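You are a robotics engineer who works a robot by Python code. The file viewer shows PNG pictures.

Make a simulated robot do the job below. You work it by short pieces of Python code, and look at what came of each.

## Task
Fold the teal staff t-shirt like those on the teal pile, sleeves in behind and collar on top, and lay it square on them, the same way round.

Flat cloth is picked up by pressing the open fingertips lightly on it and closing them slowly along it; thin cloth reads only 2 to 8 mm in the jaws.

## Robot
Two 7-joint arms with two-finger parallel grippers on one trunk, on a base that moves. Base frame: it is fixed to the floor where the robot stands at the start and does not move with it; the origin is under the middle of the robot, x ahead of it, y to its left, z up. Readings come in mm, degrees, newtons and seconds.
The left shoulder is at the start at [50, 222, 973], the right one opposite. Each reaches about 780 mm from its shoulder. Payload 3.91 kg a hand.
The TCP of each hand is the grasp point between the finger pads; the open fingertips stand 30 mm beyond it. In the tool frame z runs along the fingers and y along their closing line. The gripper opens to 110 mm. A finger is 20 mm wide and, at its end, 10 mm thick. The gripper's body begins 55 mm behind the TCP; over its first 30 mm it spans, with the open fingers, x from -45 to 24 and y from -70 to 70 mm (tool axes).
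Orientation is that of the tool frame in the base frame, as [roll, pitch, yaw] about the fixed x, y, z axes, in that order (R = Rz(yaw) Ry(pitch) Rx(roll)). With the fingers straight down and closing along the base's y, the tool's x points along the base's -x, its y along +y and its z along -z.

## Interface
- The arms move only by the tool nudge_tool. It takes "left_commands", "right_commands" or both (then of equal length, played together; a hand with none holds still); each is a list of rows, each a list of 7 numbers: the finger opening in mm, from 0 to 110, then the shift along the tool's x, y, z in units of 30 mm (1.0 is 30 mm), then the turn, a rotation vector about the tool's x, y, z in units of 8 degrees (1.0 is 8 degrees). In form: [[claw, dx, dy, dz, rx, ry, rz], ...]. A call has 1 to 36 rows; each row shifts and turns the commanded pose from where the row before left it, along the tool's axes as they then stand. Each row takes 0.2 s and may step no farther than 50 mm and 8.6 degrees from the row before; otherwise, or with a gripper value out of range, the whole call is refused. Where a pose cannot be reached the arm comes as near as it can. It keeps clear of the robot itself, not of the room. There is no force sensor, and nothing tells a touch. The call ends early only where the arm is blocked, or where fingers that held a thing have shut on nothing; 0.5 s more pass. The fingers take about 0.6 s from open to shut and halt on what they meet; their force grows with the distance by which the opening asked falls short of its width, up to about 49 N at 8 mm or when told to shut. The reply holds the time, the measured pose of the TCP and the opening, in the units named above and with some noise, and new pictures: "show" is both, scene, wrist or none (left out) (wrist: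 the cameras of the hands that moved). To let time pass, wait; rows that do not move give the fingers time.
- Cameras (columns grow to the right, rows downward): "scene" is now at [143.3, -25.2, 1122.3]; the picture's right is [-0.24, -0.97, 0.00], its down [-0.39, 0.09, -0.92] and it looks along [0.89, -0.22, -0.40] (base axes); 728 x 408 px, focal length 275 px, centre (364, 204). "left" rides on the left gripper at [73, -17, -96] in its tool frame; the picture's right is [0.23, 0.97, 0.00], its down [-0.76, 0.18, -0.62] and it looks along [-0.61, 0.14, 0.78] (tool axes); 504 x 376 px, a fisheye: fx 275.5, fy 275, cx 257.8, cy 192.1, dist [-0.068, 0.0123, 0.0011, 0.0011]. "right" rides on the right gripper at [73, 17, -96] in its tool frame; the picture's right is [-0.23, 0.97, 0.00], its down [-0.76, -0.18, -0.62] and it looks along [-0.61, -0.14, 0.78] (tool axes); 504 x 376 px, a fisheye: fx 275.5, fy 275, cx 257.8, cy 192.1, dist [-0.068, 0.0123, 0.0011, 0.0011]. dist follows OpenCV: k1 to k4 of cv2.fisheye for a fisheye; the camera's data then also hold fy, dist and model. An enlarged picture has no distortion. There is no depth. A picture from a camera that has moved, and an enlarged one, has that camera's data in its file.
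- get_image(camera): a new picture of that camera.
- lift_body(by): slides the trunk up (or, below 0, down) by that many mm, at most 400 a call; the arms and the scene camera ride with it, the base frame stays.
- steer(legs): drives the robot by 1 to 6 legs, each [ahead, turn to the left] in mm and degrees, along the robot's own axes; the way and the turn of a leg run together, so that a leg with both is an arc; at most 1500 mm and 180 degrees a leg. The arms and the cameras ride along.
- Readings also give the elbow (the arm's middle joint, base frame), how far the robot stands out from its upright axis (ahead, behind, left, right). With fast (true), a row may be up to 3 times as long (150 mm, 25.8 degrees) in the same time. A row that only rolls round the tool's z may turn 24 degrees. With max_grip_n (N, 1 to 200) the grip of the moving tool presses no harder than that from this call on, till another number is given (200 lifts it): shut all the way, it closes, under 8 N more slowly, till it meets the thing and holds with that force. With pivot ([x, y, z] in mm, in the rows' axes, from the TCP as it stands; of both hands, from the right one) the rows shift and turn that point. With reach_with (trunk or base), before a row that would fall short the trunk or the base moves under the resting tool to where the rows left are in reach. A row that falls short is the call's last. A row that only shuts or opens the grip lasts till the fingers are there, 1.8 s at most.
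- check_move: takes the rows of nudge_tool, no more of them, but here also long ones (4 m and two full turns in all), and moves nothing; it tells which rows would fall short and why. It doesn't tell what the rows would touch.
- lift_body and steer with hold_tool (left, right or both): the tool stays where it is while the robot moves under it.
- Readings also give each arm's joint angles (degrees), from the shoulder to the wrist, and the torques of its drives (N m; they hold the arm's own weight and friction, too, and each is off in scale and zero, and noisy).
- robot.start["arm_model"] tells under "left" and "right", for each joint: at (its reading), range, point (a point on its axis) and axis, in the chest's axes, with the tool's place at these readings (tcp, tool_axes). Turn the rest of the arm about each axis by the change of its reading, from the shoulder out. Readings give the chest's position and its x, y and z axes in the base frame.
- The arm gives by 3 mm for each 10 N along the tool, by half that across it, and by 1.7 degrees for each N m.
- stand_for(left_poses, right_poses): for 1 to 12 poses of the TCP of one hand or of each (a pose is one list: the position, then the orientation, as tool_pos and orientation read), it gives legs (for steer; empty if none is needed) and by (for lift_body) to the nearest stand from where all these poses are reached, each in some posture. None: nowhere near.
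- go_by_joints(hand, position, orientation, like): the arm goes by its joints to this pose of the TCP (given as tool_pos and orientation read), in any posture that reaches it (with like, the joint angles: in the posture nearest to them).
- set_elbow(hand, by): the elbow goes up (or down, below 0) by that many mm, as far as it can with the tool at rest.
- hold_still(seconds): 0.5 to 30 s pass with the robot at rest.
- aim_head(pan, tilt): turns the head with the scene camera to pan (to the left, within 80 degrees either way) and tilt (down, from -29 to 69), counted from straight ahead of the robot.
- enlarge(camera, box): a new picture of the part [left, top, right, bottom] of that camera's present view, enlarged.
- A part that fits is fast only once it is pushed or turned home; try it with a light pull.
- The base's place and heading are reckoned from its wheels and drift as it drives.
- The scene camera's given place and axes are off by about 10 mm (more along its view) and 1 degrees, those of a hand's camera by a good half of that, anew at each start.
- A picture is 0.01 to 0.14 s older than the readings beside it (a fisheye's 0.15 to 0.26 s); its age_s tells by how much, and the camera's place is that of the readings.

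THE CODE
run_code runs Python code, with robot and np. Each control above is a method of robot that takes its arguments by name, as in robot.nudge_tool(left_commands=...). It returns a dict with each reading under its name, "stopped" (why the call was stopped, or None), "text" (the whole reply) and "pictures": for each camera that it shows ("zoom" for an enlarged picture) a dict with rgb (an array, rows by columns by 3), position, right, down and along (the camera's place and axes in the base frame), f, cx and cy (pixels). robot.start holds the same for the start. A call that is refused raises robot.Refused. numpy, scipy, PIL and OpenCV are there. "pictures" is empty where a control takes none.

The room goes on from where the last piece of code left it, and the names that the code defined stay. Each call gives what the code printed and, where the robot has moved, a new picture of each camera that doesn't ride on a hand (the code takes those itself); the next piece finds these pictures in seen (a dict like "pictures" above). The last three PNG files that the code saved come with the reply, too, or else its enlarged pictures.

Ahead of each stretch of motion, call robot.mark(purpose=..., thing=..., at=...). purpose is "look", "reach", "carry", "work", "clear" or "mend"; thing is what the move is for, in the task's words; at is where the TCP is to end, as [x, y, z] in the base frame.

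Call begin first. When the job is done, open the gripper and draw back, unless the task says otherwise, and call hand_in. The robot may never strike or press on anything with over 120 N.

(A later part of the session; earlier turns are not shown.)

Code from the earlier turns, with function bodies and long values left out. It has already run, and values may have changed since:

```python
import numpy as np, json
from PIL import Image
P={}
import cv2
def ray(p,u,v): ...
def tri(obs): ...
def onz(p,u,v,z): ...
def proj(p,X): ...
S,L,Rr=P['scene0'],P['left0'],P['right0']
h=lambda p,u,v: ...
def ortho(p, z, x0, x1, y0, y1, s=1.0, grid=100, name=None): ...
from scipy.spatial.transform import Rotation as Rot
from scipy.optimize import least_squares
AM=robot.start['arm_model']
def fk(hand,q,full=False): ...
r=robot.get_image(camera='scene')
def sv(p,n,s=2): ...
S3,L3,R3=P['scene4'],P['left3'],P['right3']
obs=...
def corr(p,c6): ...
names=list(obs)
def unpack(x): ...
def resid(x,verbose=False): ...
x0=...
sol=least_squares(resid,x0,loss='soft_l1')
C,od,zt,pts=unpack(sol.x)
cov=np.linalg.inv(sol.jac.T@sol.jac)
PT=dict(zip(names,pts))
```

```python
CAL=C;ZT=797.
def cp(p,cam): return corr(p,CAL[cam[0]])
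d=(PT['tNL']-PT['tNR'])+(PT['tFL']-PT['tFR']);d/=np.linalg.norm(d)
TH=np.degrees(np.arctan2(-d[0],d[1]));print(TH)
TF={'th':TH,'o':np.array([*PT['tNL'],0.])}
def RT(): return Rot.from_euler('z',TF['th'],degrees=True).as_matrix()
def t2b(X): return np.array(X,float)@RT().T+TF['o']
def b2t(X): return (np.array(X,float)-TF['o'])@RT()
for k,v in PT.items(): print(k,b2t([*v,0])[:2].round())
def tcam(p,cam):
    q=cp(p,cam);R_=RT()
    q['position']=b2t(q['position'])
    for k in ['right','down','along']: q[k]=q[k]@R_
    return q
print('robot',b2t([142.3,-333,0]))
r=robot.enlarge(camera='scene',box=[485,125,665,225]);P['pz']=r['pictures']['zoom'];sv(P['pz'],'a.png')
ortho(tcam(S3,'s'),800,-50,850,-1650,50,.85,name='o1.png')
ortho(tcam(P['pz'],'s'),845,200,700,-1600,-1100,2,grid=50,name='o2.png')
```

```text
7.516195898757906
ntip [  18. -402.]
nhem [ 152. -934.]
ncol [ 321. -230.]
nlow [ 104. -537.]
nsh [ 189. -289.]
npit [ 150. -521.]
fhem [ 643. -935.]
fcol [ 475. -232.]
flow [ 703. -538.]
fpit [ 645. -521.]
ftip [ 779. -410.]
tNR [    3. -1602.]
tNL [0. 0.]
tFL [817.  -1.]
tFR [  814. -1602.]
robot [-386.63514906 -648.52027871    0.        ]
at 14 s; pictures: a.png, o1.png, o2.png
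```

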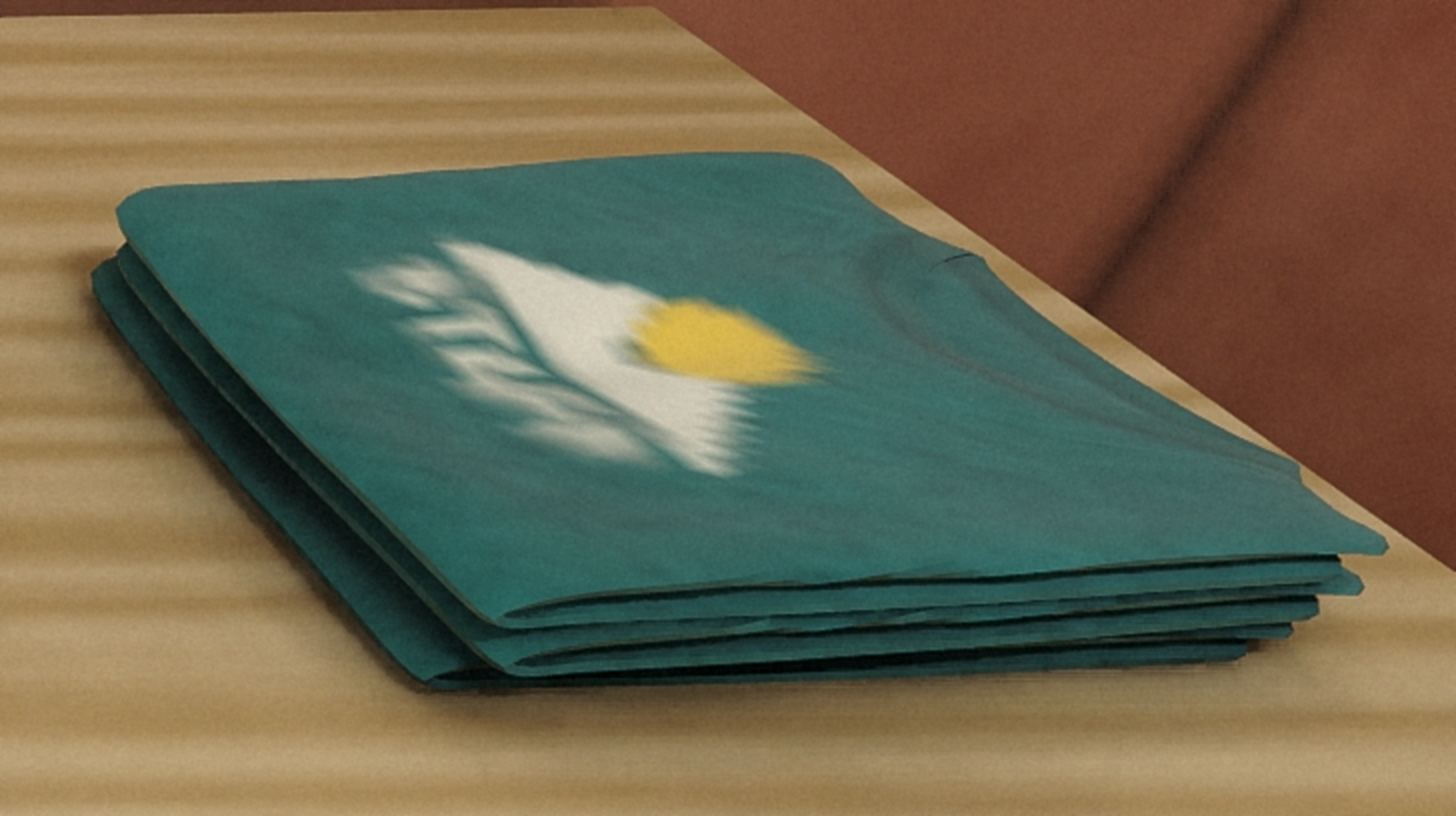

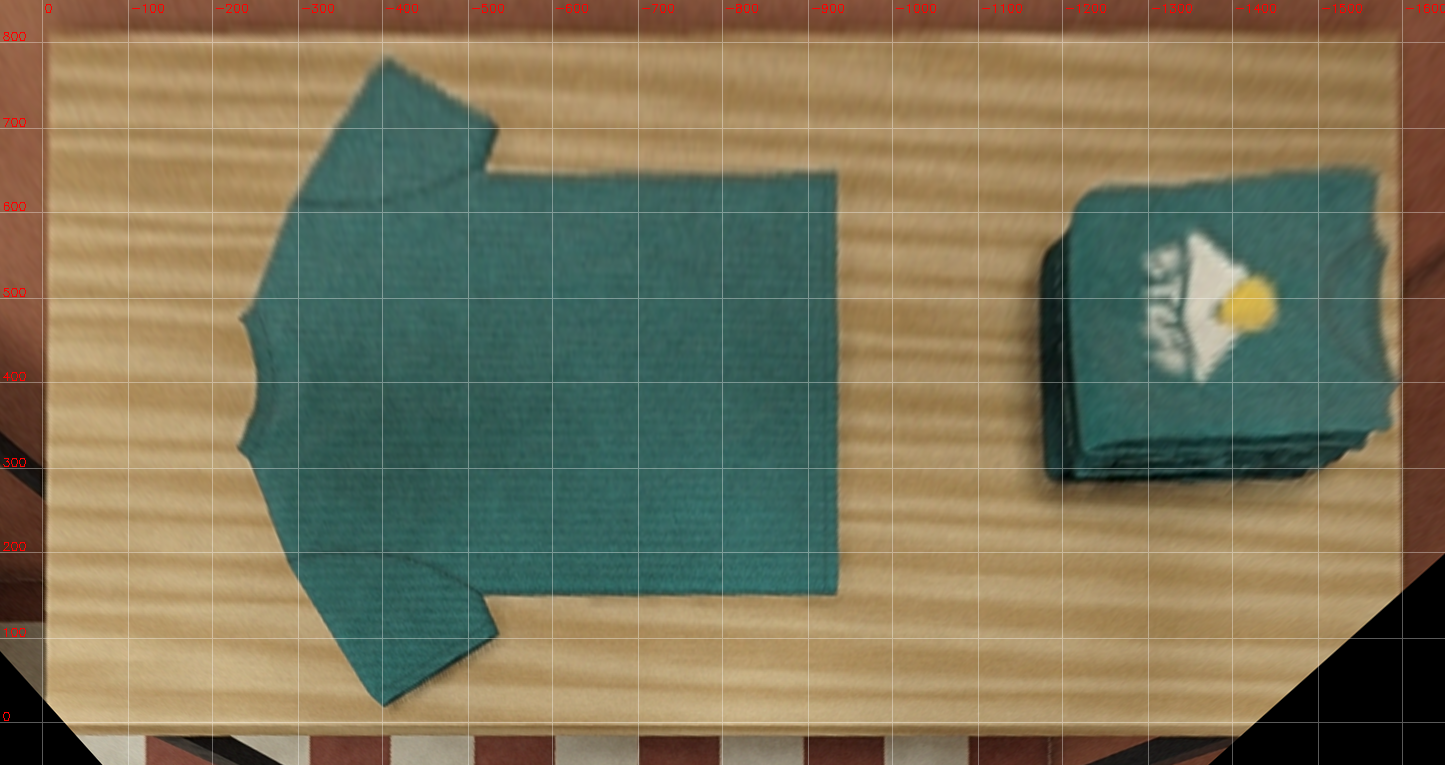

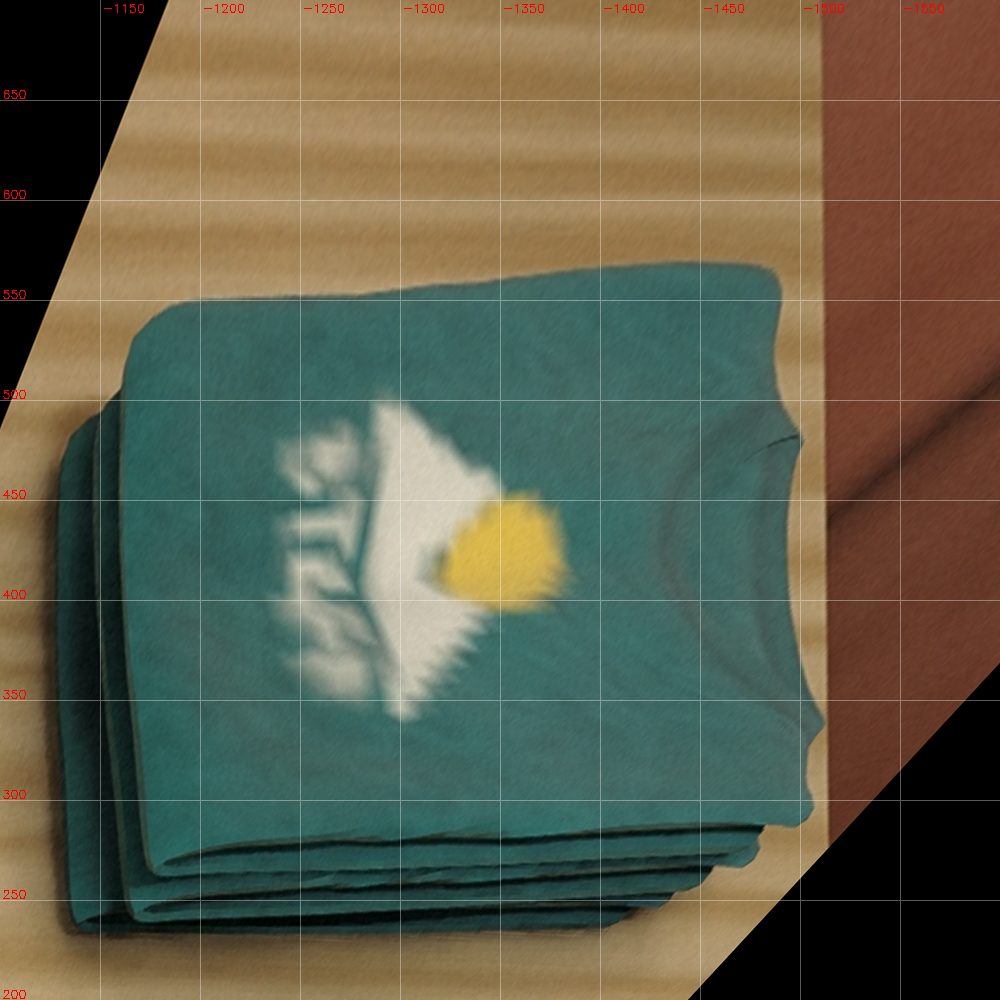

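```python
from scipy.spatial.transform import Slerp
from scipy.interpolate import PchipInterpolator
R0=np.diag([-1.,1,-1])
def ori(yaw=0,tilt=0,spin=0,side=0):
    # table frame: fingers lean toward heading 'yaw' by 'tilt'; spin about the fingers; side = lean about the heading
    return Rot.from_euler('z',yaw,degrees=True).as_matrix()@Rot.from_euler('y',-tilt,degrees=True).as_matrix()@Rot.from_euler('x',side,degrees=True).as_matrix()@R0@Rot.from_euler('z',spin,degrees=True).as_matrix()
ST={}
def upd(r):
    for k,v in r.items():
        if k not in('pictures','text'): ST[k]=v
    return r
def meas(hd):
    R_=RT().T@Rot.from_euler('xyz',ST[hd+'_orientation'],degrees=True).as_matrix()
    return b2t(ST[hd+'_tool_pos'])+30*R_[:,2],R_   # fingertip point, table frame
CMD={};GR={'left':110,'right':110}
def sync(hands=('left','right')):
    for hd in hands: CMD[hd]=meas(hd)
def rows_for(start,path):
    p,R_=start;p=p-30*R_[:,2];rows=[]
    for tip,Rn,g in path:
        pn=np.array(tip,float)-30*Rn[:,2]
        d=R_.T@(pn-p)/30;rv=np.degrees(Rot.from_matrix(R_.T@Rn).as_rotvec())/8
        rows.append([float(g)]+[float(a) for a in d]+[float(a) for a in rv]);p,R_=pn,Rn
    return rows
def smooth(s): return s*s*(3-2*s)
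def spline(keys,n,ease=True):
    # keys: list of (t,tip,R,grip), t from 0 to 1
    t=np.array([k[0] for k in keys]);pp=PchipInterpolator(t,np.array([k[1] for k in keys],float));sl=Slerp(t,Rot.from_matrix([k[2] for k in keys]));gg=[k[3] for k in keys]
    s=np.arange(1,n+1)/n
    if ease: s=.5*s+.5*smooth(s)
    s=np.clip(s,0,1)
    return [(pp(a),sl(a).as_matrix(),float(np.interp(a,t,gg))) for a in s]
def here(hd,t=0): return (t,CMD[hd][0],CMD[hd][1],GR[hd])
def report():
    for hd in ['left','right']:
        p,R_=meas(hd);e=np.degrees(Rot.from_matrix(CMD[hd][1].T@R_).magnitude())
        print(hd,'tip',p.round(1),'err',(p-CMD[hd][0]).round(1),round(e,1),'grip',ST[hd+'_grip_width'],'q',ST[hd+'_joint angles'],'tq',ST[hd+'_joint torques'],'elb',b2t(ST[hd+'_elbow']).round())
    print('t',ST['time_s'],'stopped',ST['stopped'],'chest',b2t(ST['chest position']).round(1),'head',ST['head pan, tilt'],'heading',round(ST['robot x, y, heading'][2]-TF['th'],1))
def play(left=None,right=None,quiet=False,**kw):
    n=len(left or right)
    for i in range(0,n,36):
        a={}
        if left: a['left_commands']=rows_for(CMD['left'],left[i:i+36])
        if right: a['right_commands']=rows_for(CMD['right'],right[i:i+36])
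        r=upd(robot.nudge_tool(**a,**kw))
        for hd,pa in(('left',left),('right',right)):
            if pa: e=pa[i:i+36][-1];CMD[hd]=(np.array(e[0],float),e[1]);GR[hd]=e[2]
        if r['stopped']: print('STOPPED',r['text']);break
    if not quiet: report()
    return r
def check(left=None,right=None):
    a={}
    if left: a['left_commands']=rows_for(CMD['left'],left)
    if right: a['right_commands']=rows_for(CMD['right'],right)
    r=robot.check_move(**a);print(r['text']);return r
# state as last read
ST.update({'left_tool_pos':[470.9,-244.8,1333.6],'left_orientation':[180,-0.1,-171.8],'right_tool_pos':[551.4,-557.3,1342.4],'right_orientation':[-180,0,-171.8]})
sync();print(CMD)
def arc(uf,r,v,z0,z1,tilts,k=.88,n=6):
    out=[]
    for i in range(1,n+1):
        a=np.pi*i/n
        out.append(([uf-r*np.cos(a),v,z0+(z1-z0)*i/n+k*r*np.sin(a)*.9],ori(0,np.interp(i/n,[0,.5,1],tilts)),0))
    return out
for tl in [-25,-10]:
    Lp=[([45,-406,900],ori(0,0),60),([45,-406,797],ori(0,0),60),([-60,-406,820],ori(0,tl/2),0),([-180,-406,820],ori(0,tl),0)]+arc(34,214,-406,820,812,[tl,-10,15])
    Rp=[([165,-900,900],ori(0,0),60),([165,-900,797],ori(0,0),60),([60,-900,820],ori(0,0),0),([-60,-900,820],ori(0,0),0)]+arc(34,94,-900,820,812,[0,-10,-10])
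    check(Lp,Rp)
```

```text
{'left': (array([ -49.37373275, -604.06172088, 1303.60004569]), array([[-9.99927260e-01, -1.19343497e-02, -1.74520407e-03],
       [-1.19343315e-02,  9.99928783e-01, -2.08293590e-05],
       [ 1.74532837e-03,  1.22487740e-16, -9.99998477e-01]])), 'right': (array([ -10.39005125, -924.40599123, 1312.4       ]), array([[-9.99928783e-01, -1.19343497e-02,  1.46153631e-18],
       [-1.19343497e-02,  9.99928783e-01, -1.22455958e-16],
       [ 0.00000000e+00, -1.22464680e-16, -1.00000000e+00]]))}
right hand would fall short: row 1, 2, 3, 8, 9, 10 (row 1: joint 1, 2 at its end (1 is at the shoulder); short by 50.0 mm and 0.0 degrees; another posture of the arm reaches the last pose; with reach_with the robot looks for a place from which the rows are in reach)
right hand would fall short: row 1, 2, 3, 8, 9, 10 (row 1: joint 1, 2 at its end (1 is at the shoulder); short by 50.0 mm and 0.0 degrees; another posture of the arm reaches the last pose; with reach_with the robot looks for a place from which the rows are in reach)
at 14 s; pictures: scene
```

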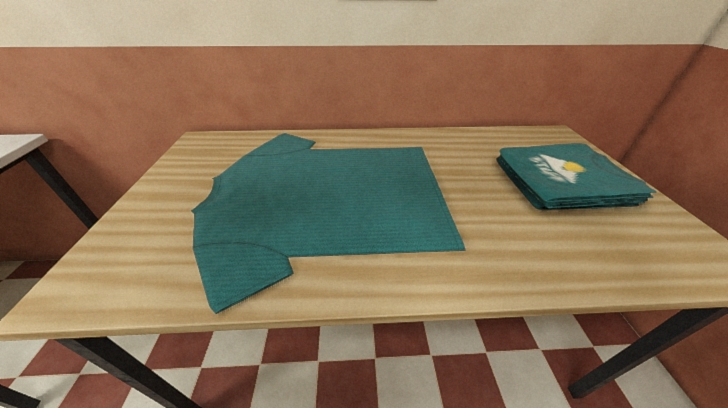

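```python
def chestT(u=None,v=None,z=None,hd=None):
    c=b2t(ST['chest position']);h=np.degrees(np.arctan2(ST['chest axes'][0][1],ST['chest axes'][0][0]))-TF['th']
    return np.array([c[0] if u is None else u,c[1] if v is None else v,c[2] if z is None else z]),(h if hd is None else hd)
ST.update({'chest position':[141.8,-336.4,1192.7],'chest axes':[[0.9897,0.1435,0],[-0.1435,0.9897,0],[0,0,1]]})
def ik(hand,tip,R_,q0,ch=None,wc=1.0):
    c,hh=ch or chestT();Rz=Rot.from_euler('z',hh,degrees=True).as_matrix()
    T=Rz.T@(np.array(tip,float)-30*R_[:,2]-c);A=Rz.T@R_
    rg=np.array(AM[hand]['range']);mid=rg.mean(1);hw=(rg[:,1]-rg[:,0])/2
    def f(q):
        t,a=fk(hand,q)
        return np.concatenate([(t-T),np.degrees(Rot.from_matrix(A.T@a).as_rotvec())*3,wc*((q-mid)/hw)**3])
    s=least_squares(f,np.clip(q0,rg[:,0]+.1,rg[:,1]-.1),bounds=(rg[:,0],rg[:,1]),max_nfev=60)
    q=s.x;el=Rz@fk(hand,q,True)[2][3]+c
    return q,float(np.linalg.norm(s.fun[:6])),float(np.min(np.minimum(q-rg[:,0],rg[:,1]-q))),el
rng=np.random.default_rng(0)
def sols(hand,tip,R_,ch=None,n=12):
    rg=np.array(AM[hand]['range']);out=[]
    for i in range(n):
        q,e,m,el=ik(hand,tip,R_,rng.uniform(rg[:,0],rg[:,1])*.8,ch)
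        if e<1.5 and not any(np.abs(q-o[0]).max()<12 for o in out): out.append((q,e,m,el))
    for q,e,m,el in sorted(out,key=lambda o:-o[2]): print('  ',q.round(),round(e,1),'margin',round(m),'elbow',el.round())
    return out
for sp in [0,180]:
    print('spin',sp)
    print('R hem');sols('right',[165,-900,880],ori(0,0,sp))
    print('L cuff');sols('left',[45,-406,880],ori(0,0,sp))
```

```text
spin 0
R hem
   [ 79.  37. -89.  68.  84. -81.  32.] 0.0 margin 34 elbow [  -87. -1033.  1145.]
   [ 71.  36. -74.  68.  74. -88.  30.] 0.0 margin 27 elbow [  -93. -1029.  1115.]
   [  83.   37.  -96.   68.  -91.   78. -148.] 0.0 margin 24 elbow [  -85. -1032.  1159.]
   [ 59.  31. -50.  68.  56. -99.  26.] 0.1 margin 16 elbow [ -101. -1008.  1067.]
   [  47.   13.  -14.   68.   20. -112.    9.] 0.0 margin 3 elbow [-107. -934. 1010.]
   [ 100.  -23.  129.   68. -114.  -62.  -35.] 0.0 margin 0 elbow [ -58. -768. 1227.]
L cuff
   [  82.   53.  -97.  103.  -98.   78. -130.] 0.0 margin 37 elbow [-150. -202. 1162.]
   [ 78.  53. -91. 103.  80. -81.  50.] 0.0 margin 34 elbow [-152. -201. 1150.]
   [ 65.  52. -74. 103.  74. -89.  48.] 0.0 margin 26 elbow [-161. -204. 1112.]
   [ 50.  47. -54. 103.  65. -99.  44.] 0.0 margin 16 elbow [-172. -219. 1064.]
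spin 180
R hem
   [ 81.  37. -93.  68. -93.  80.  32.] 0.0 margin 35 elbow [  -86. -1033.  1153.]
   [  73.   36.  -79.   68. -103.   86.   31.] 0.1 margin 29 elbow [  -91. -1031.  1124.]
   [  54.  -17.   37.   68.  -41. -106.  155.] 0.0 margin 6 elbow [ -95. -792. 1035.]
   [102. -21. 134.  68.  62.  60. -33.] 0.0 margin 2 elbow [ -57. -775. 1236.]
L cuff
   [ 81.  53. -95. 103. -98.  79.  50.] 0.0 margin 36 elbow [-150. -202. 1159.]
   [  79.   53.  -93.  103.   81.  -80. -130.] 0.0 margin 35 elbow [-151. -201. 1154.]
   [  58.   50.  -65.  103. -110.   93.   47.] 0.1 margin 22 elbow [-166. -210. 1090.]
   [-65. 141.  37. 103. -76.  51.  49.] 0.0 margin 1 elbow [-119. -248. 1278.]
at 14 s; pictures: none, as the robot has not moved
```

```python
def pose_base(tip,R_):
    Rb=RT()@R_
    return [float(a) for a in t2b(np.array(tip,float)-30*R_[:,2])],[float(a) for a in Rot.from_matrix(Rb).as_euler('xyz',degrees=True)]
tipR=[163,-908,950];RR=ori(0,0,180)
q,e,m,el=ik('right',tipR,RR,[81,37,-93,68,-93,80,32]);print(q.round(),e,m,el.round())
pos,o=pose_base(tipR,RR)
robot.mark(purpose='reach',thing='near hem corner of the teal t-shirt',at=pos)
r=upd(robot.go_by_joints(hand='right',position=pos,orientation=o,like=[float(a) for a in q]))
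sync(['left']);CMD['right']=(np.array(tipR,float),RR);report()
for sg in (1,-1):
    Lp=spline([here('left'),(.5,[10,-480,1100],ori(0,0,90*sg),75),(1,[45,-406,880],ori(0,0,180*sg),46)],27,ease=False)
    print(sg);check(Lp)
```

```text
[ 93.  39. -99.  71. -86.  84.  32.] 0.0018606744973310148 31.33503906081772 [  -90. -1044.  1200.]
left tip [ -49.5 -603.9 1304.9] err [0. 0. 0.] 0.0 grip 110.2 q [152.6, 14.7, -110.2, 79.8, -31.4, 101.8, -120.0] tq [8.26, 1.71, 3.06, -3.65, -0.03, -0.05, -0.03] elb [-201. -369. 1449.]
right tip [ 163.7 -907.8  950.6] err [0.7 0.2 0.6] 0.2 grip 110.2 q [91.9, 39.3, -97.7, 71.0, -86.5, 84.2, 32.2] tq [13.27, 0.03, 7.18, -0.54, -0.01, -0.1, -0.07] elb [  -90. -1044.  1198.]
t 18.9 stopped None chest [-387.7 -651.7 1192.8] head [-3.9, 41.6] heading 0.6
1
left hand would fall short: row 11, 12, 13, 14, 15, 16, 17, 18, 19, 20, 21, 22, 23, 24, 25, 26, 27 (row 11: joint 6, 7 at its end (1 is at the shoulder); short by 17.0 mm and 6.0 degrees; another posture of the arm reaches the last pose; with reach_with the robot looks for a place from which the rows are in reach)
-1
every row is in reach
at 19 s; pictures: scene
```

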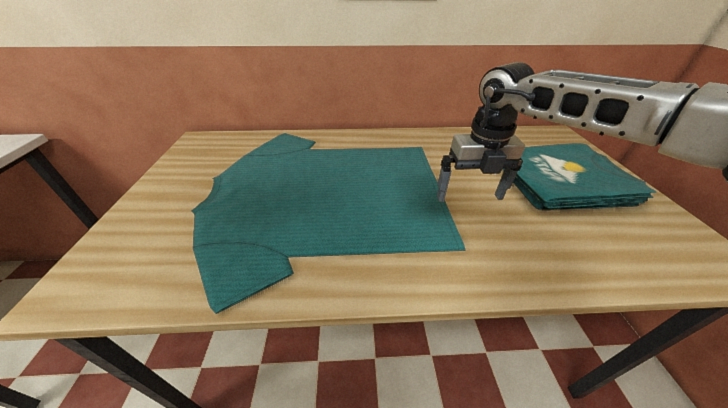

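```python
def pic(c,key=None,name=None,s=2):
    p=robot.get_image(camera=c)['pictures'][c]
    if key:P[key]=p
    if name: sv(p,name,s)
    return p
pic('right','right5','a.png');pic('scene','scene5')
robot.mark(purpose='reach',thing='near sleeve and near hem corner of the teal t-shirt',at=pose_base([45,-406,850],RR)[0])
Lp=spline([here('left'),(.5,[10,-480,1090],ori(0,0,-90),75),(1,[45,-406,850],ori(0,0,-180),46)],26,ease=False)
Rp=spline([here('right'),(1,[163,-905,850],RR,46)],26)
play(Lp,Rp)
pic('left','left6','b.png');pic('right','right6','c.png');pic('scene','scene6');
```

```text
left tip [  45.  -406.4  849.7] err [-0.  -0.4 -0.3] 0.3 grip 46.1 q [99.8, 45.7, -127.3, 100.7, -88.4, 58.8, 51.7] tq [11.42, -0.78, 5.4, 0.33, -0.17, -0.1, 0.0] elb [-125. -224. 1217.]
right tip [ 163.2 -905.1  850.3] err [ 0.2 -0.1  0.3] 0.2 grip 47.2 q [81.6, 36.1, -100.1, 65.5, -89.9, 73.6, 30.9] tq [13.68, 0.83, 6.46, -0.1, 0.01, 0.02, -0.16] elb [  -84. -1029.  1152.]
t 24.5 stopped None chest [-387.9 -651.8 1192. ] head [-3.9, 41.6] heading 0.6
at 24 s; pictures: scene, a.png, b.png, c.png
```

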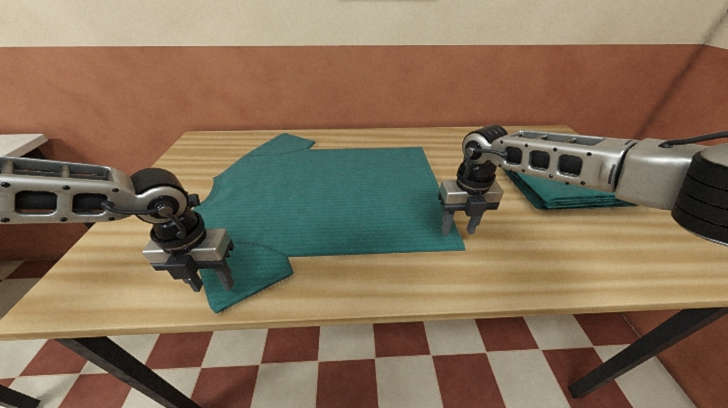

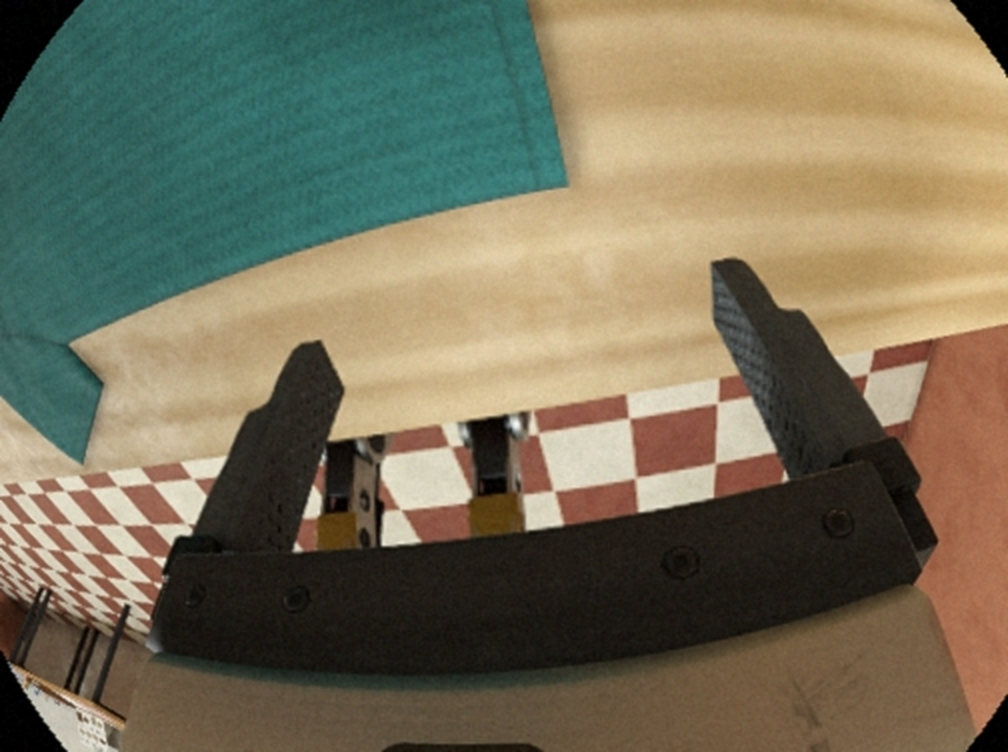

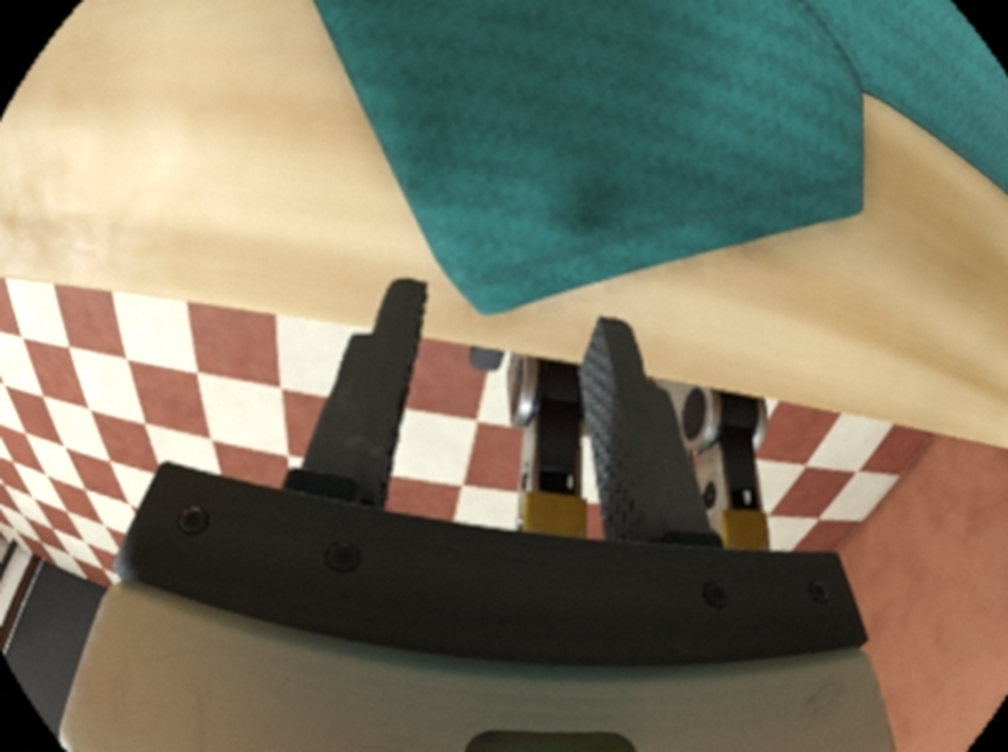

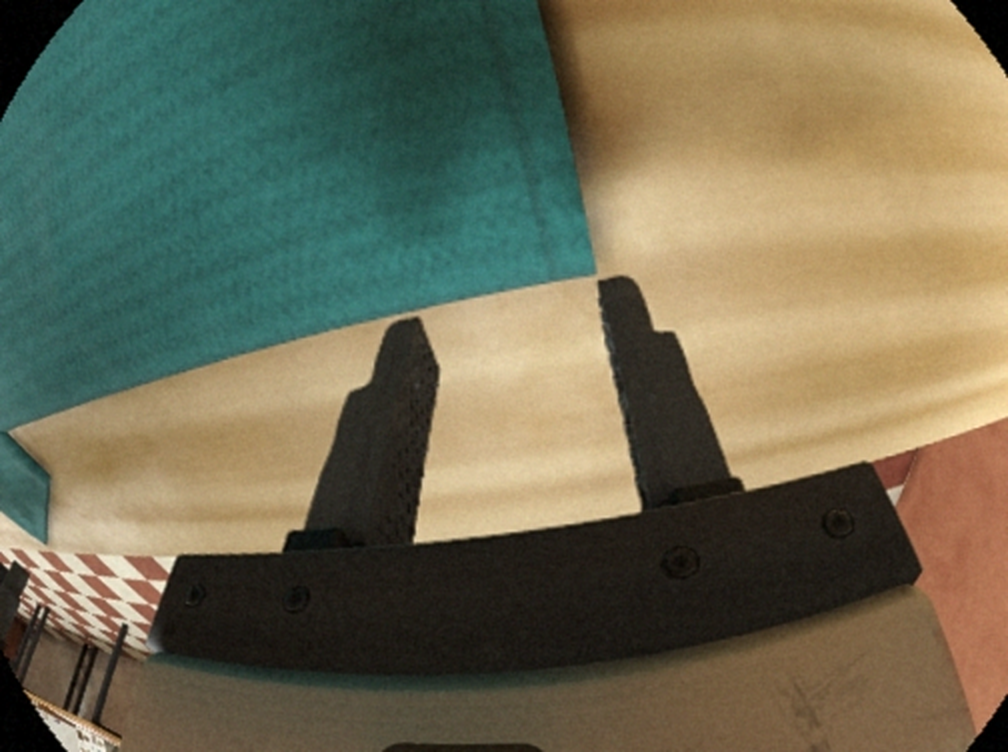

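```python
L6,R5,R6=P['left6'],P['right5'],P['right6']
obs['ntip']+=[('l',1,L6,484,316),('r',1,R5,84,465)]
obs['nlow']+=[('l',1,L6,863,211),('r',1,R5,104,383),('r',1,R6,50,476)]
obs['npit']+=[('l',1,L6,863,92),('r',1,R5,69,344),('r',1,R6,7,431)]
obs['nhem']+=[('r',1,R5,568,187),('r',1,R6,597,274)]
sol=least_squares(resid,sol.x,loss='soft_l1')
C,od,zt,pts=unpack(sol.x);print({k:v.round(2) for k,v in C.items()},od.round(2),zt)
cov=np.linalg.inv(sol.jac.T@sol.jac);print('sd z',np.sqrt(cov[21,21]), 'rms',np.sqrt(np.mean(sol.fun**2)))
PT=dict(zip(names,pts))
for k,v in PT.items(): print(k,b2t([*v,0])[:2].round())
CAL=C
# overlay of the finger model on the hand pictures
def overlay(p,hd,name):
    q=tcam(p,hd);tip,R_=meas(hd);im=cv2.resize(p['rgb'],None,fx=3,fy=3,interpolation=cv2.INTER_CUBIC);g=ST[hd+'_grip_width']/2
    for sy in(-1,1):
        c=[tip+R_@np.array([x,sy*y,0]) for x,y in[(-10,g),(10,g),(10,g+10),(-10,g+10)]]
        uv=(proj(q,c)*3+1).astype(np.int32);cv2.polylines(im,[uv],True,(255,0,0),1)
        c=np.array(c);c[:,2]=zt+3
        uv=(proj(q,c)*3+1).astype(np.int32);cv2.polylines(im,[uv],True,(255,255,0),1)
    Image.fromarray(im[200:800,350:1200]).save(name)
overlay(L6,'left','a.png');overlay(R6,'right','b.png')
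```

```text
{'s': array([12.39,  4.5 , -3.55,  0.97,  0.14, -0.39]), 'l': array([  2.17,   0.22, -11.16,   0.03,   0.13,   0.43]), 'r': array([ 1.25, -3.14, -7.71, -0.09, -0.  , -0.2 ])} [-5.89 -1.39 -0.4 ] 803.2023192601598
sd z 3.57512452791724 rms 1.1169244621069285
ntip [  18. -404.]
nhem [ 151. -933.]
ncol [ 321. -232.]
nlow [ 104. -538.]
nsh [ 188. -290.]
npit [ 150. -520.]
fhem [ 643. -935.]
fcol [ 475. -234.]
flow [ 702. -540.]
fpit [ 645. -523.]
ftip [ 779. -411.]
tNR [    3. -1597.]
tNL [ 1. -4.]
tFL [818.  -2.]
tFR [  811. -1601.]
at 24 s; pictures: a.png, b.png
```

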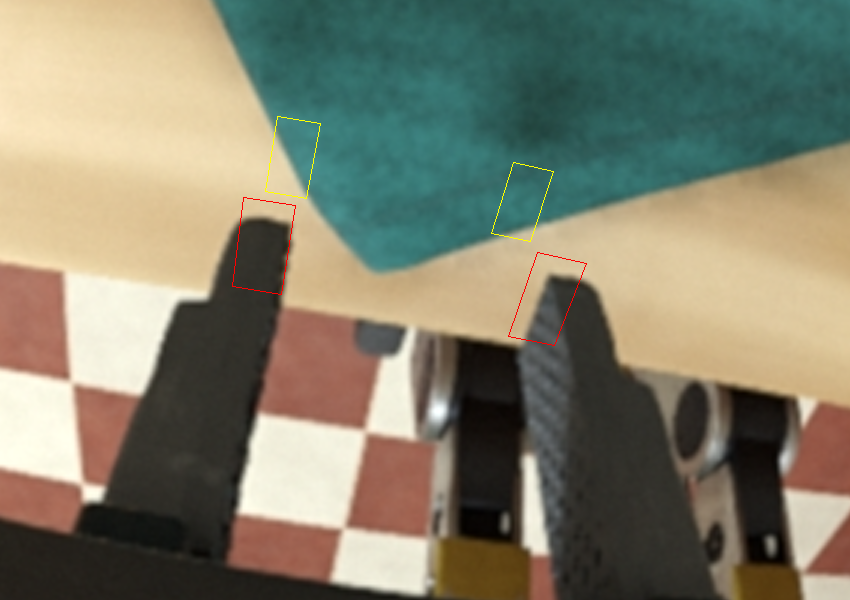

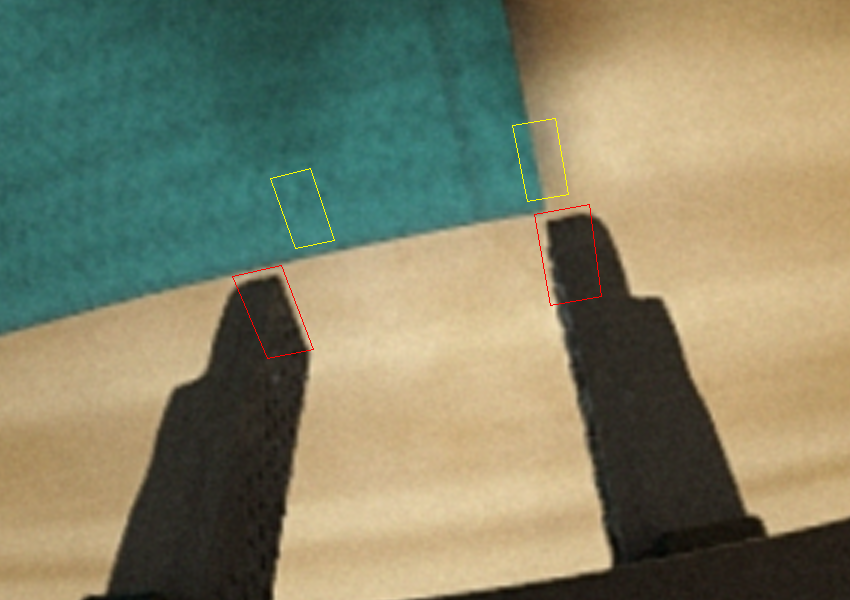

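```python
RL=CMD['left'][1]
robot.mark(purpose='reach',thing='near sleeve and near hem corner of the teal t-shirt',at=pose_base([49,-409,800],RR)[0])
Lp=spline([here('left'),(1,[49,-409,808],RL,46)],5)
Rp=spline([here('right'),(1,[163,-904,808],RR,46)],5)
play(Lp,Rp)
def step(z,hands=('left','right'),n=1,**kw):
    a={hd:[(np.array([*CMD[hd][0][:2],z]),CMD[hd][1],GR[hd])]*n for hd in hands}
    return play(**a,**kw)
step(804)
step(801)
pic('left','left7','b.png');pic('right','right7','c.png');
```

```text
left tip [  49.4 -410.2  807.8] err [ 0.4 -1.2 -0.2] 0.2 grip 46.1 q [89.3, 44.0, -122.1, 95.1, -93.8, 57.4, 51.6] tq [12.59, 0.37, 5.28, 0.8, -0.13, -0.03, -0.03] elb [-117. -231. 1183.]
right tip [ 162.7 -903.9  807.6] err [-0.3  0.1 -0.4] 0.3 grip 47.2 q [76.5, 33.2, -100.7, 60.1, -90.9, 68.9, 29.0] tq [14.73, 1.88, 5.85, -0.23, -0.16, -0.05, -0.1] elb [  -81. -1017.  1132.]
t 25.8 stopped None chest [-387.7 -651.8 1196.6] head [-3.9, 41.6] heading 0.6
left tip [  49.5 -410.1  804.1] err [ 0.5 -1.1  0.1] 0.3 grip 46.1 q [88.8, 43.8, -122.1, 94.7, -94.1, 57.0, 51.7] tq [12.11, 0.02, 5.33, 0.59, -0.08, -0.03, -0.04] elb [-117. -232. 1181.]
right tip [ 163.1 -904.4  804.2] err [ 0.1 -0.4  0.2] 0.2 grip 43.9 q [76.1, 32.9, -100.7, 59.6, -90.9, 68.5, 28.8] tq [14.61, 1.88, 5.99, -0.45, -0.04, 0.05, -0.09] elb [  -81. -1016.  1131.]
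t 26.7 stopped None chest [-387.7 -651.8 1196.5] head [-3.9, 41.6] heading 0.6
left tip [  49.5 -410.3  802.5] err [ 0.5 -1.3  1.5] 0.4 grip 46.1 q [88.5, 43.7, -122.1, 94.4, -94.1, 56.7, 51.6] tq [10.98, 0.37, 4.6, 0.54, -0.11, -0.09, -0.02] elb [-116. -233. 1180.]
right tip [ 163.5 -904.5  802.5] err [ 0.5 -0.5  1.5] 0.2 grip 43.9 q [75.9, 32.8, -100.7, 59.3, -91.1, 68.1, 28.8] tq [12.37, 1.34, 4.73, -0.21, -0.05, -0.2, -0.06] elb [  -81. -1015.  1129.]
t 27.6 stopped None chest [-388.3 -651.7 1196.6] head [-3.9, 41.6] heading 0.6
at 28 s; pictures: scene, b.png, c.png
```

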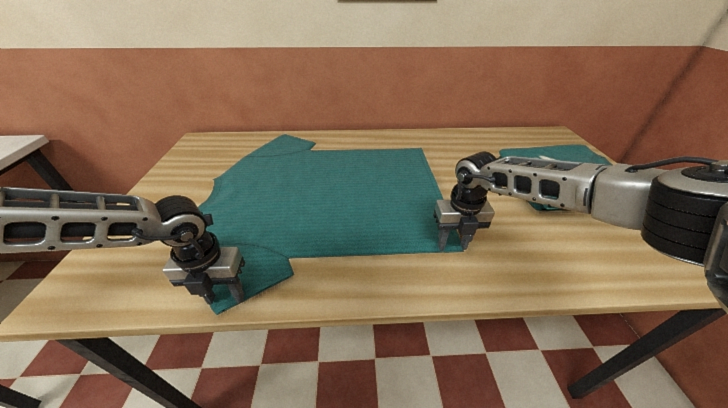

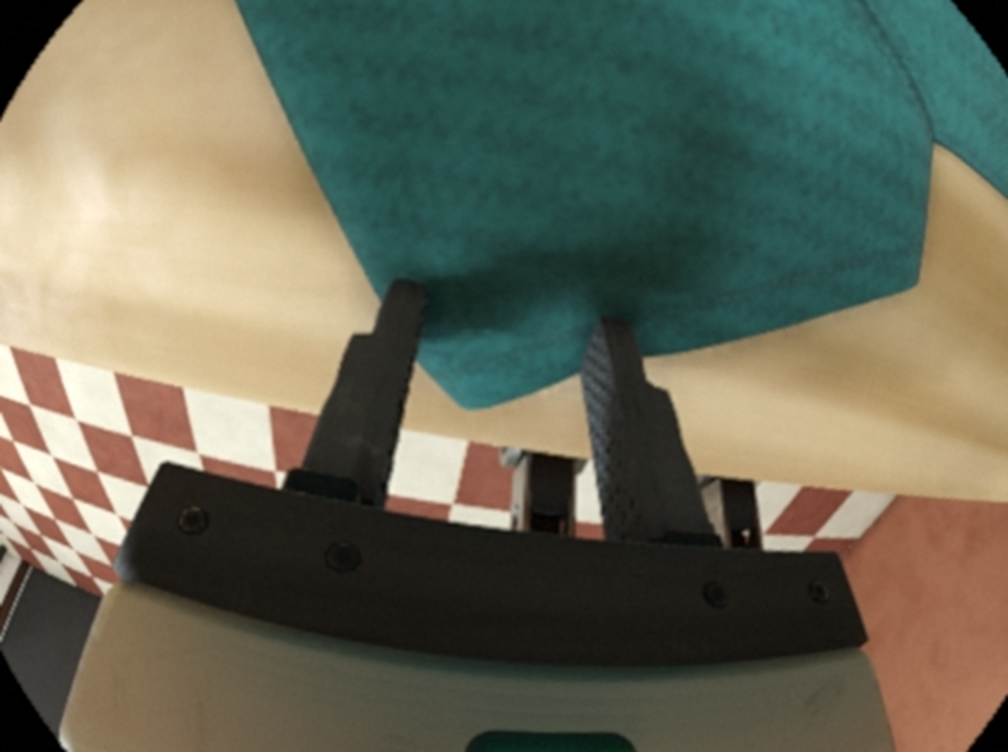

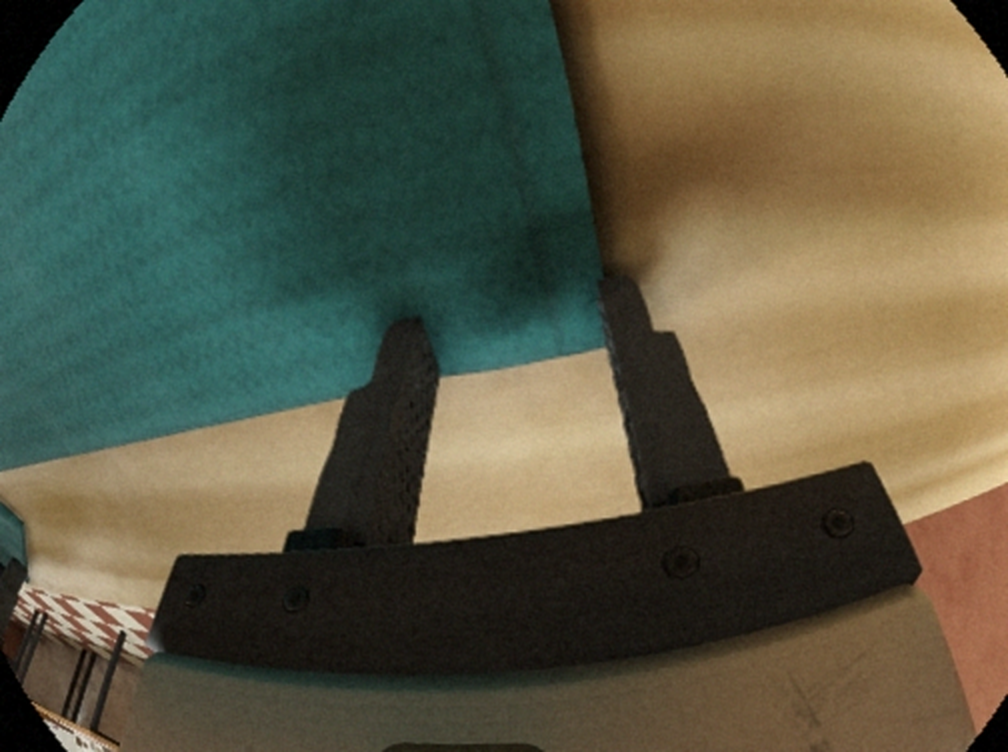

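```python
ZT=802.
robot.mark(purpose='work',thing='pinch the near sleeve and near hem corner',at=pose_base([49,-409,801],RR)[0])
gs=[41,37,33,29,25,21,17,13,8,0,0,0]
def closing(hd,gs,shift=(0,0,0)):
    p,R_=CMD[hd];g0=GR[hd]
    return [(p+np.array(shift,float)*(g0-g)/g0,R_,g) for g in gs]
play(closing('left',gs),closing('right',gs,(0,10,0)))
pic('left','left8','b.png');pic('right','right8','c.png');
```

```text
left tip [  49.6 -410.1  802.5] err [ 0.6 -1.1  1.5] 0.3 grip 3.6 q [88.4, 43.6, -121.9, 94.2, -94.1, 57.0, 51.7] tq [10.23, 0.2, 4.02, 0.64, -0.15, 0.01, -0.05] elb [-116. -233. 1180.]
right tip [ 163.5 -894.8  802.5] err [ 0.5 -0.8  1.5] 0.4 grip 3.6 q [76.0, 31.4, -100.9, 59.1, -91.5, 68.6, 30.0] tq [12.07, 0.29, 5.08, 0.06, 0.23, -0.13, -0.12] elb [  -77. -1009.  1129.]
t 31.8 stopped None chest [-388.3 -651.9 1196.6] head [-3.9, 41.6] heading 0.6
at 32 s; pictures: scene, b.png, c.png
```

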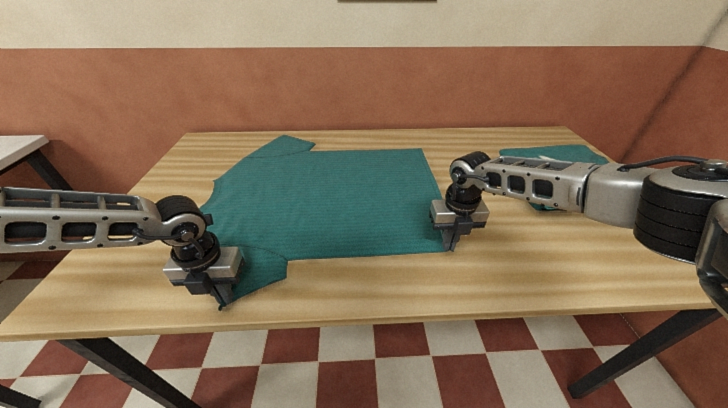

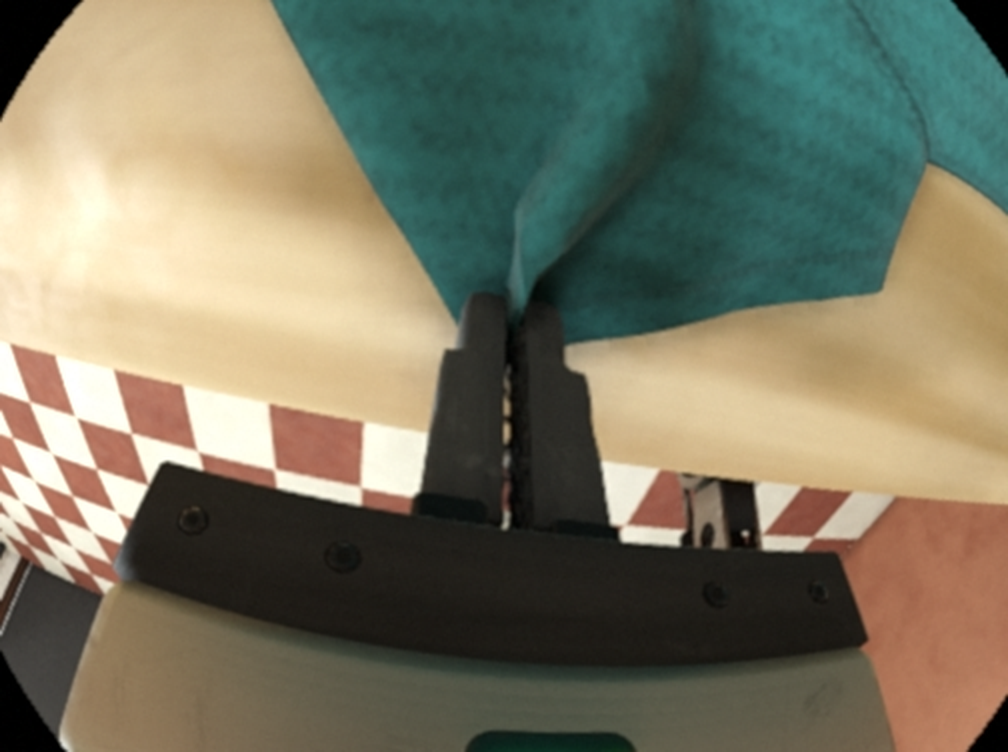

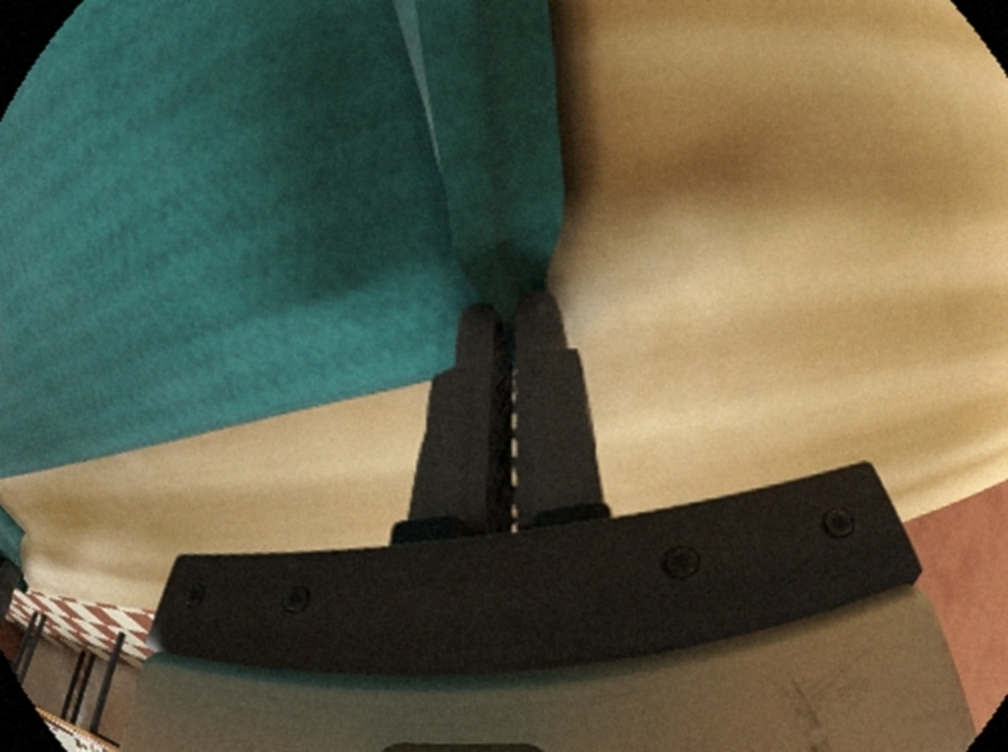

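```python
l6=tcam(L6,'l');r5=tcam(R5,'r')
print('yellow L',tri([h(l6,556,493),h(r5,338,515)]))
print('yellow R',tri([h(l6,745,514),h(r5,495,494)]))
print('joint R',tri([h(l6,735,400),h(r5,492,420)]))
PULL=220
UF=259-PULL
Ld=spline([here('left'),(.15,[35,-409,818],ori(0,0,180),0),(1,[49-PULL,-409,826],ori(0,-20,180),0)],16)
Rd=spline([here('right'),(.15,[149,-894,818],ori(0,0,180),0),(1,[163-PULL,-897,826],ori(0,0,180),0)],16)
def foldarc(uf,r,v0,v1,z0,z1,tilts,n,k=.85,short=0,yaw=0,sgn=1):
    out=[]
    for i in range(1,n+1):
        s=i/n;s=.6*s+.4*smooth(s);a=np.pi*s
        x=-r*np.cos(a);x*=1-.12*np.sin(a)**2
        out.append((np.array([uf+sgn*(x-short*s),v0+(v1-v0)*s,z0+(z1-z0)*s+k*r*np.sin(a)**1.15]),ori(yaw,np.interp(s,np.linspace(0,1,len(tilts)),tilts),180),0))
    return out
La=foldarc(UF,210,-409,-409,826,822,[-20,-15,-5,5,15],20,k=.8,short=8)
Ra=foldarc(UF,96,-897,-897,826,818,[0,-3,-8,-15,-20],20,k=.72,short=8)
check(Ld+La,Rd+Ra)
```

```text
yellow L (array([-296.4, -533.7,  612.5]), [1.9, 1.9])
yellow R (array([-293.5, -772.6,  613.5]), [0.8, 0.8])
joint R (array([-244.7, -770.6,  489.5]), [20.3, 20.3])
every row is in reach
at 32 s; pictures: scene
```

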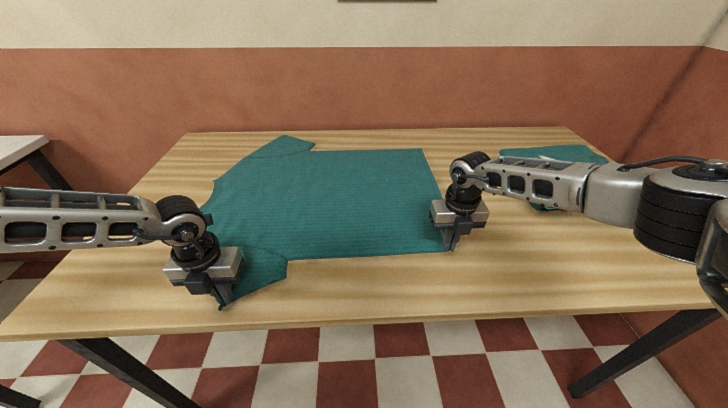

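```python
robot.mark(purpose='work',thing='draw the teal t-shirt nearer by its near sleeve and hem',at=pose_base(Ld[-1][0],Ld[-1][1])[0])
play(Ld,Rd)
pic('left','left9','b.png');pic('right','right9','c.png');p=pic('scene','scene9')
ortho(tcam(p,'s'),ZT+3,-200,700,-1200,-100,1.1,name='o1.png');
```

```text
left tip [-170.8 -409.5  826.4] err [ 0.2 -0.5  0.4] 0.0 grip 3.6 q [86.5, 61.2, -124.0, 127.8, -95.9, 70.1, 64.6] tq [7.98, -0.11, 4.11, 2.16, 0.35, 0.27, -0.13] elb [-187. -175. 1173.]
right tip [ -57.3 -897.2  826.4] err [-0.3 -0.2  0.4] 0.4 grip 3.6 q [78.2, 63.5, -108.6, 122.8, -111.3, 69.2, 65.0] tq [7.64, 1.45, 6.34, 0.73, 0.07, 0.16, -0.19] elb [ -186. -1130.  1157.]
t 35.5 stopped None chest [-387.6 -651.7 1193.6] head [-3.9, 41.6] heading 0.6
at 36 s; pictures: scene, b.png, c.png, o1.png
```

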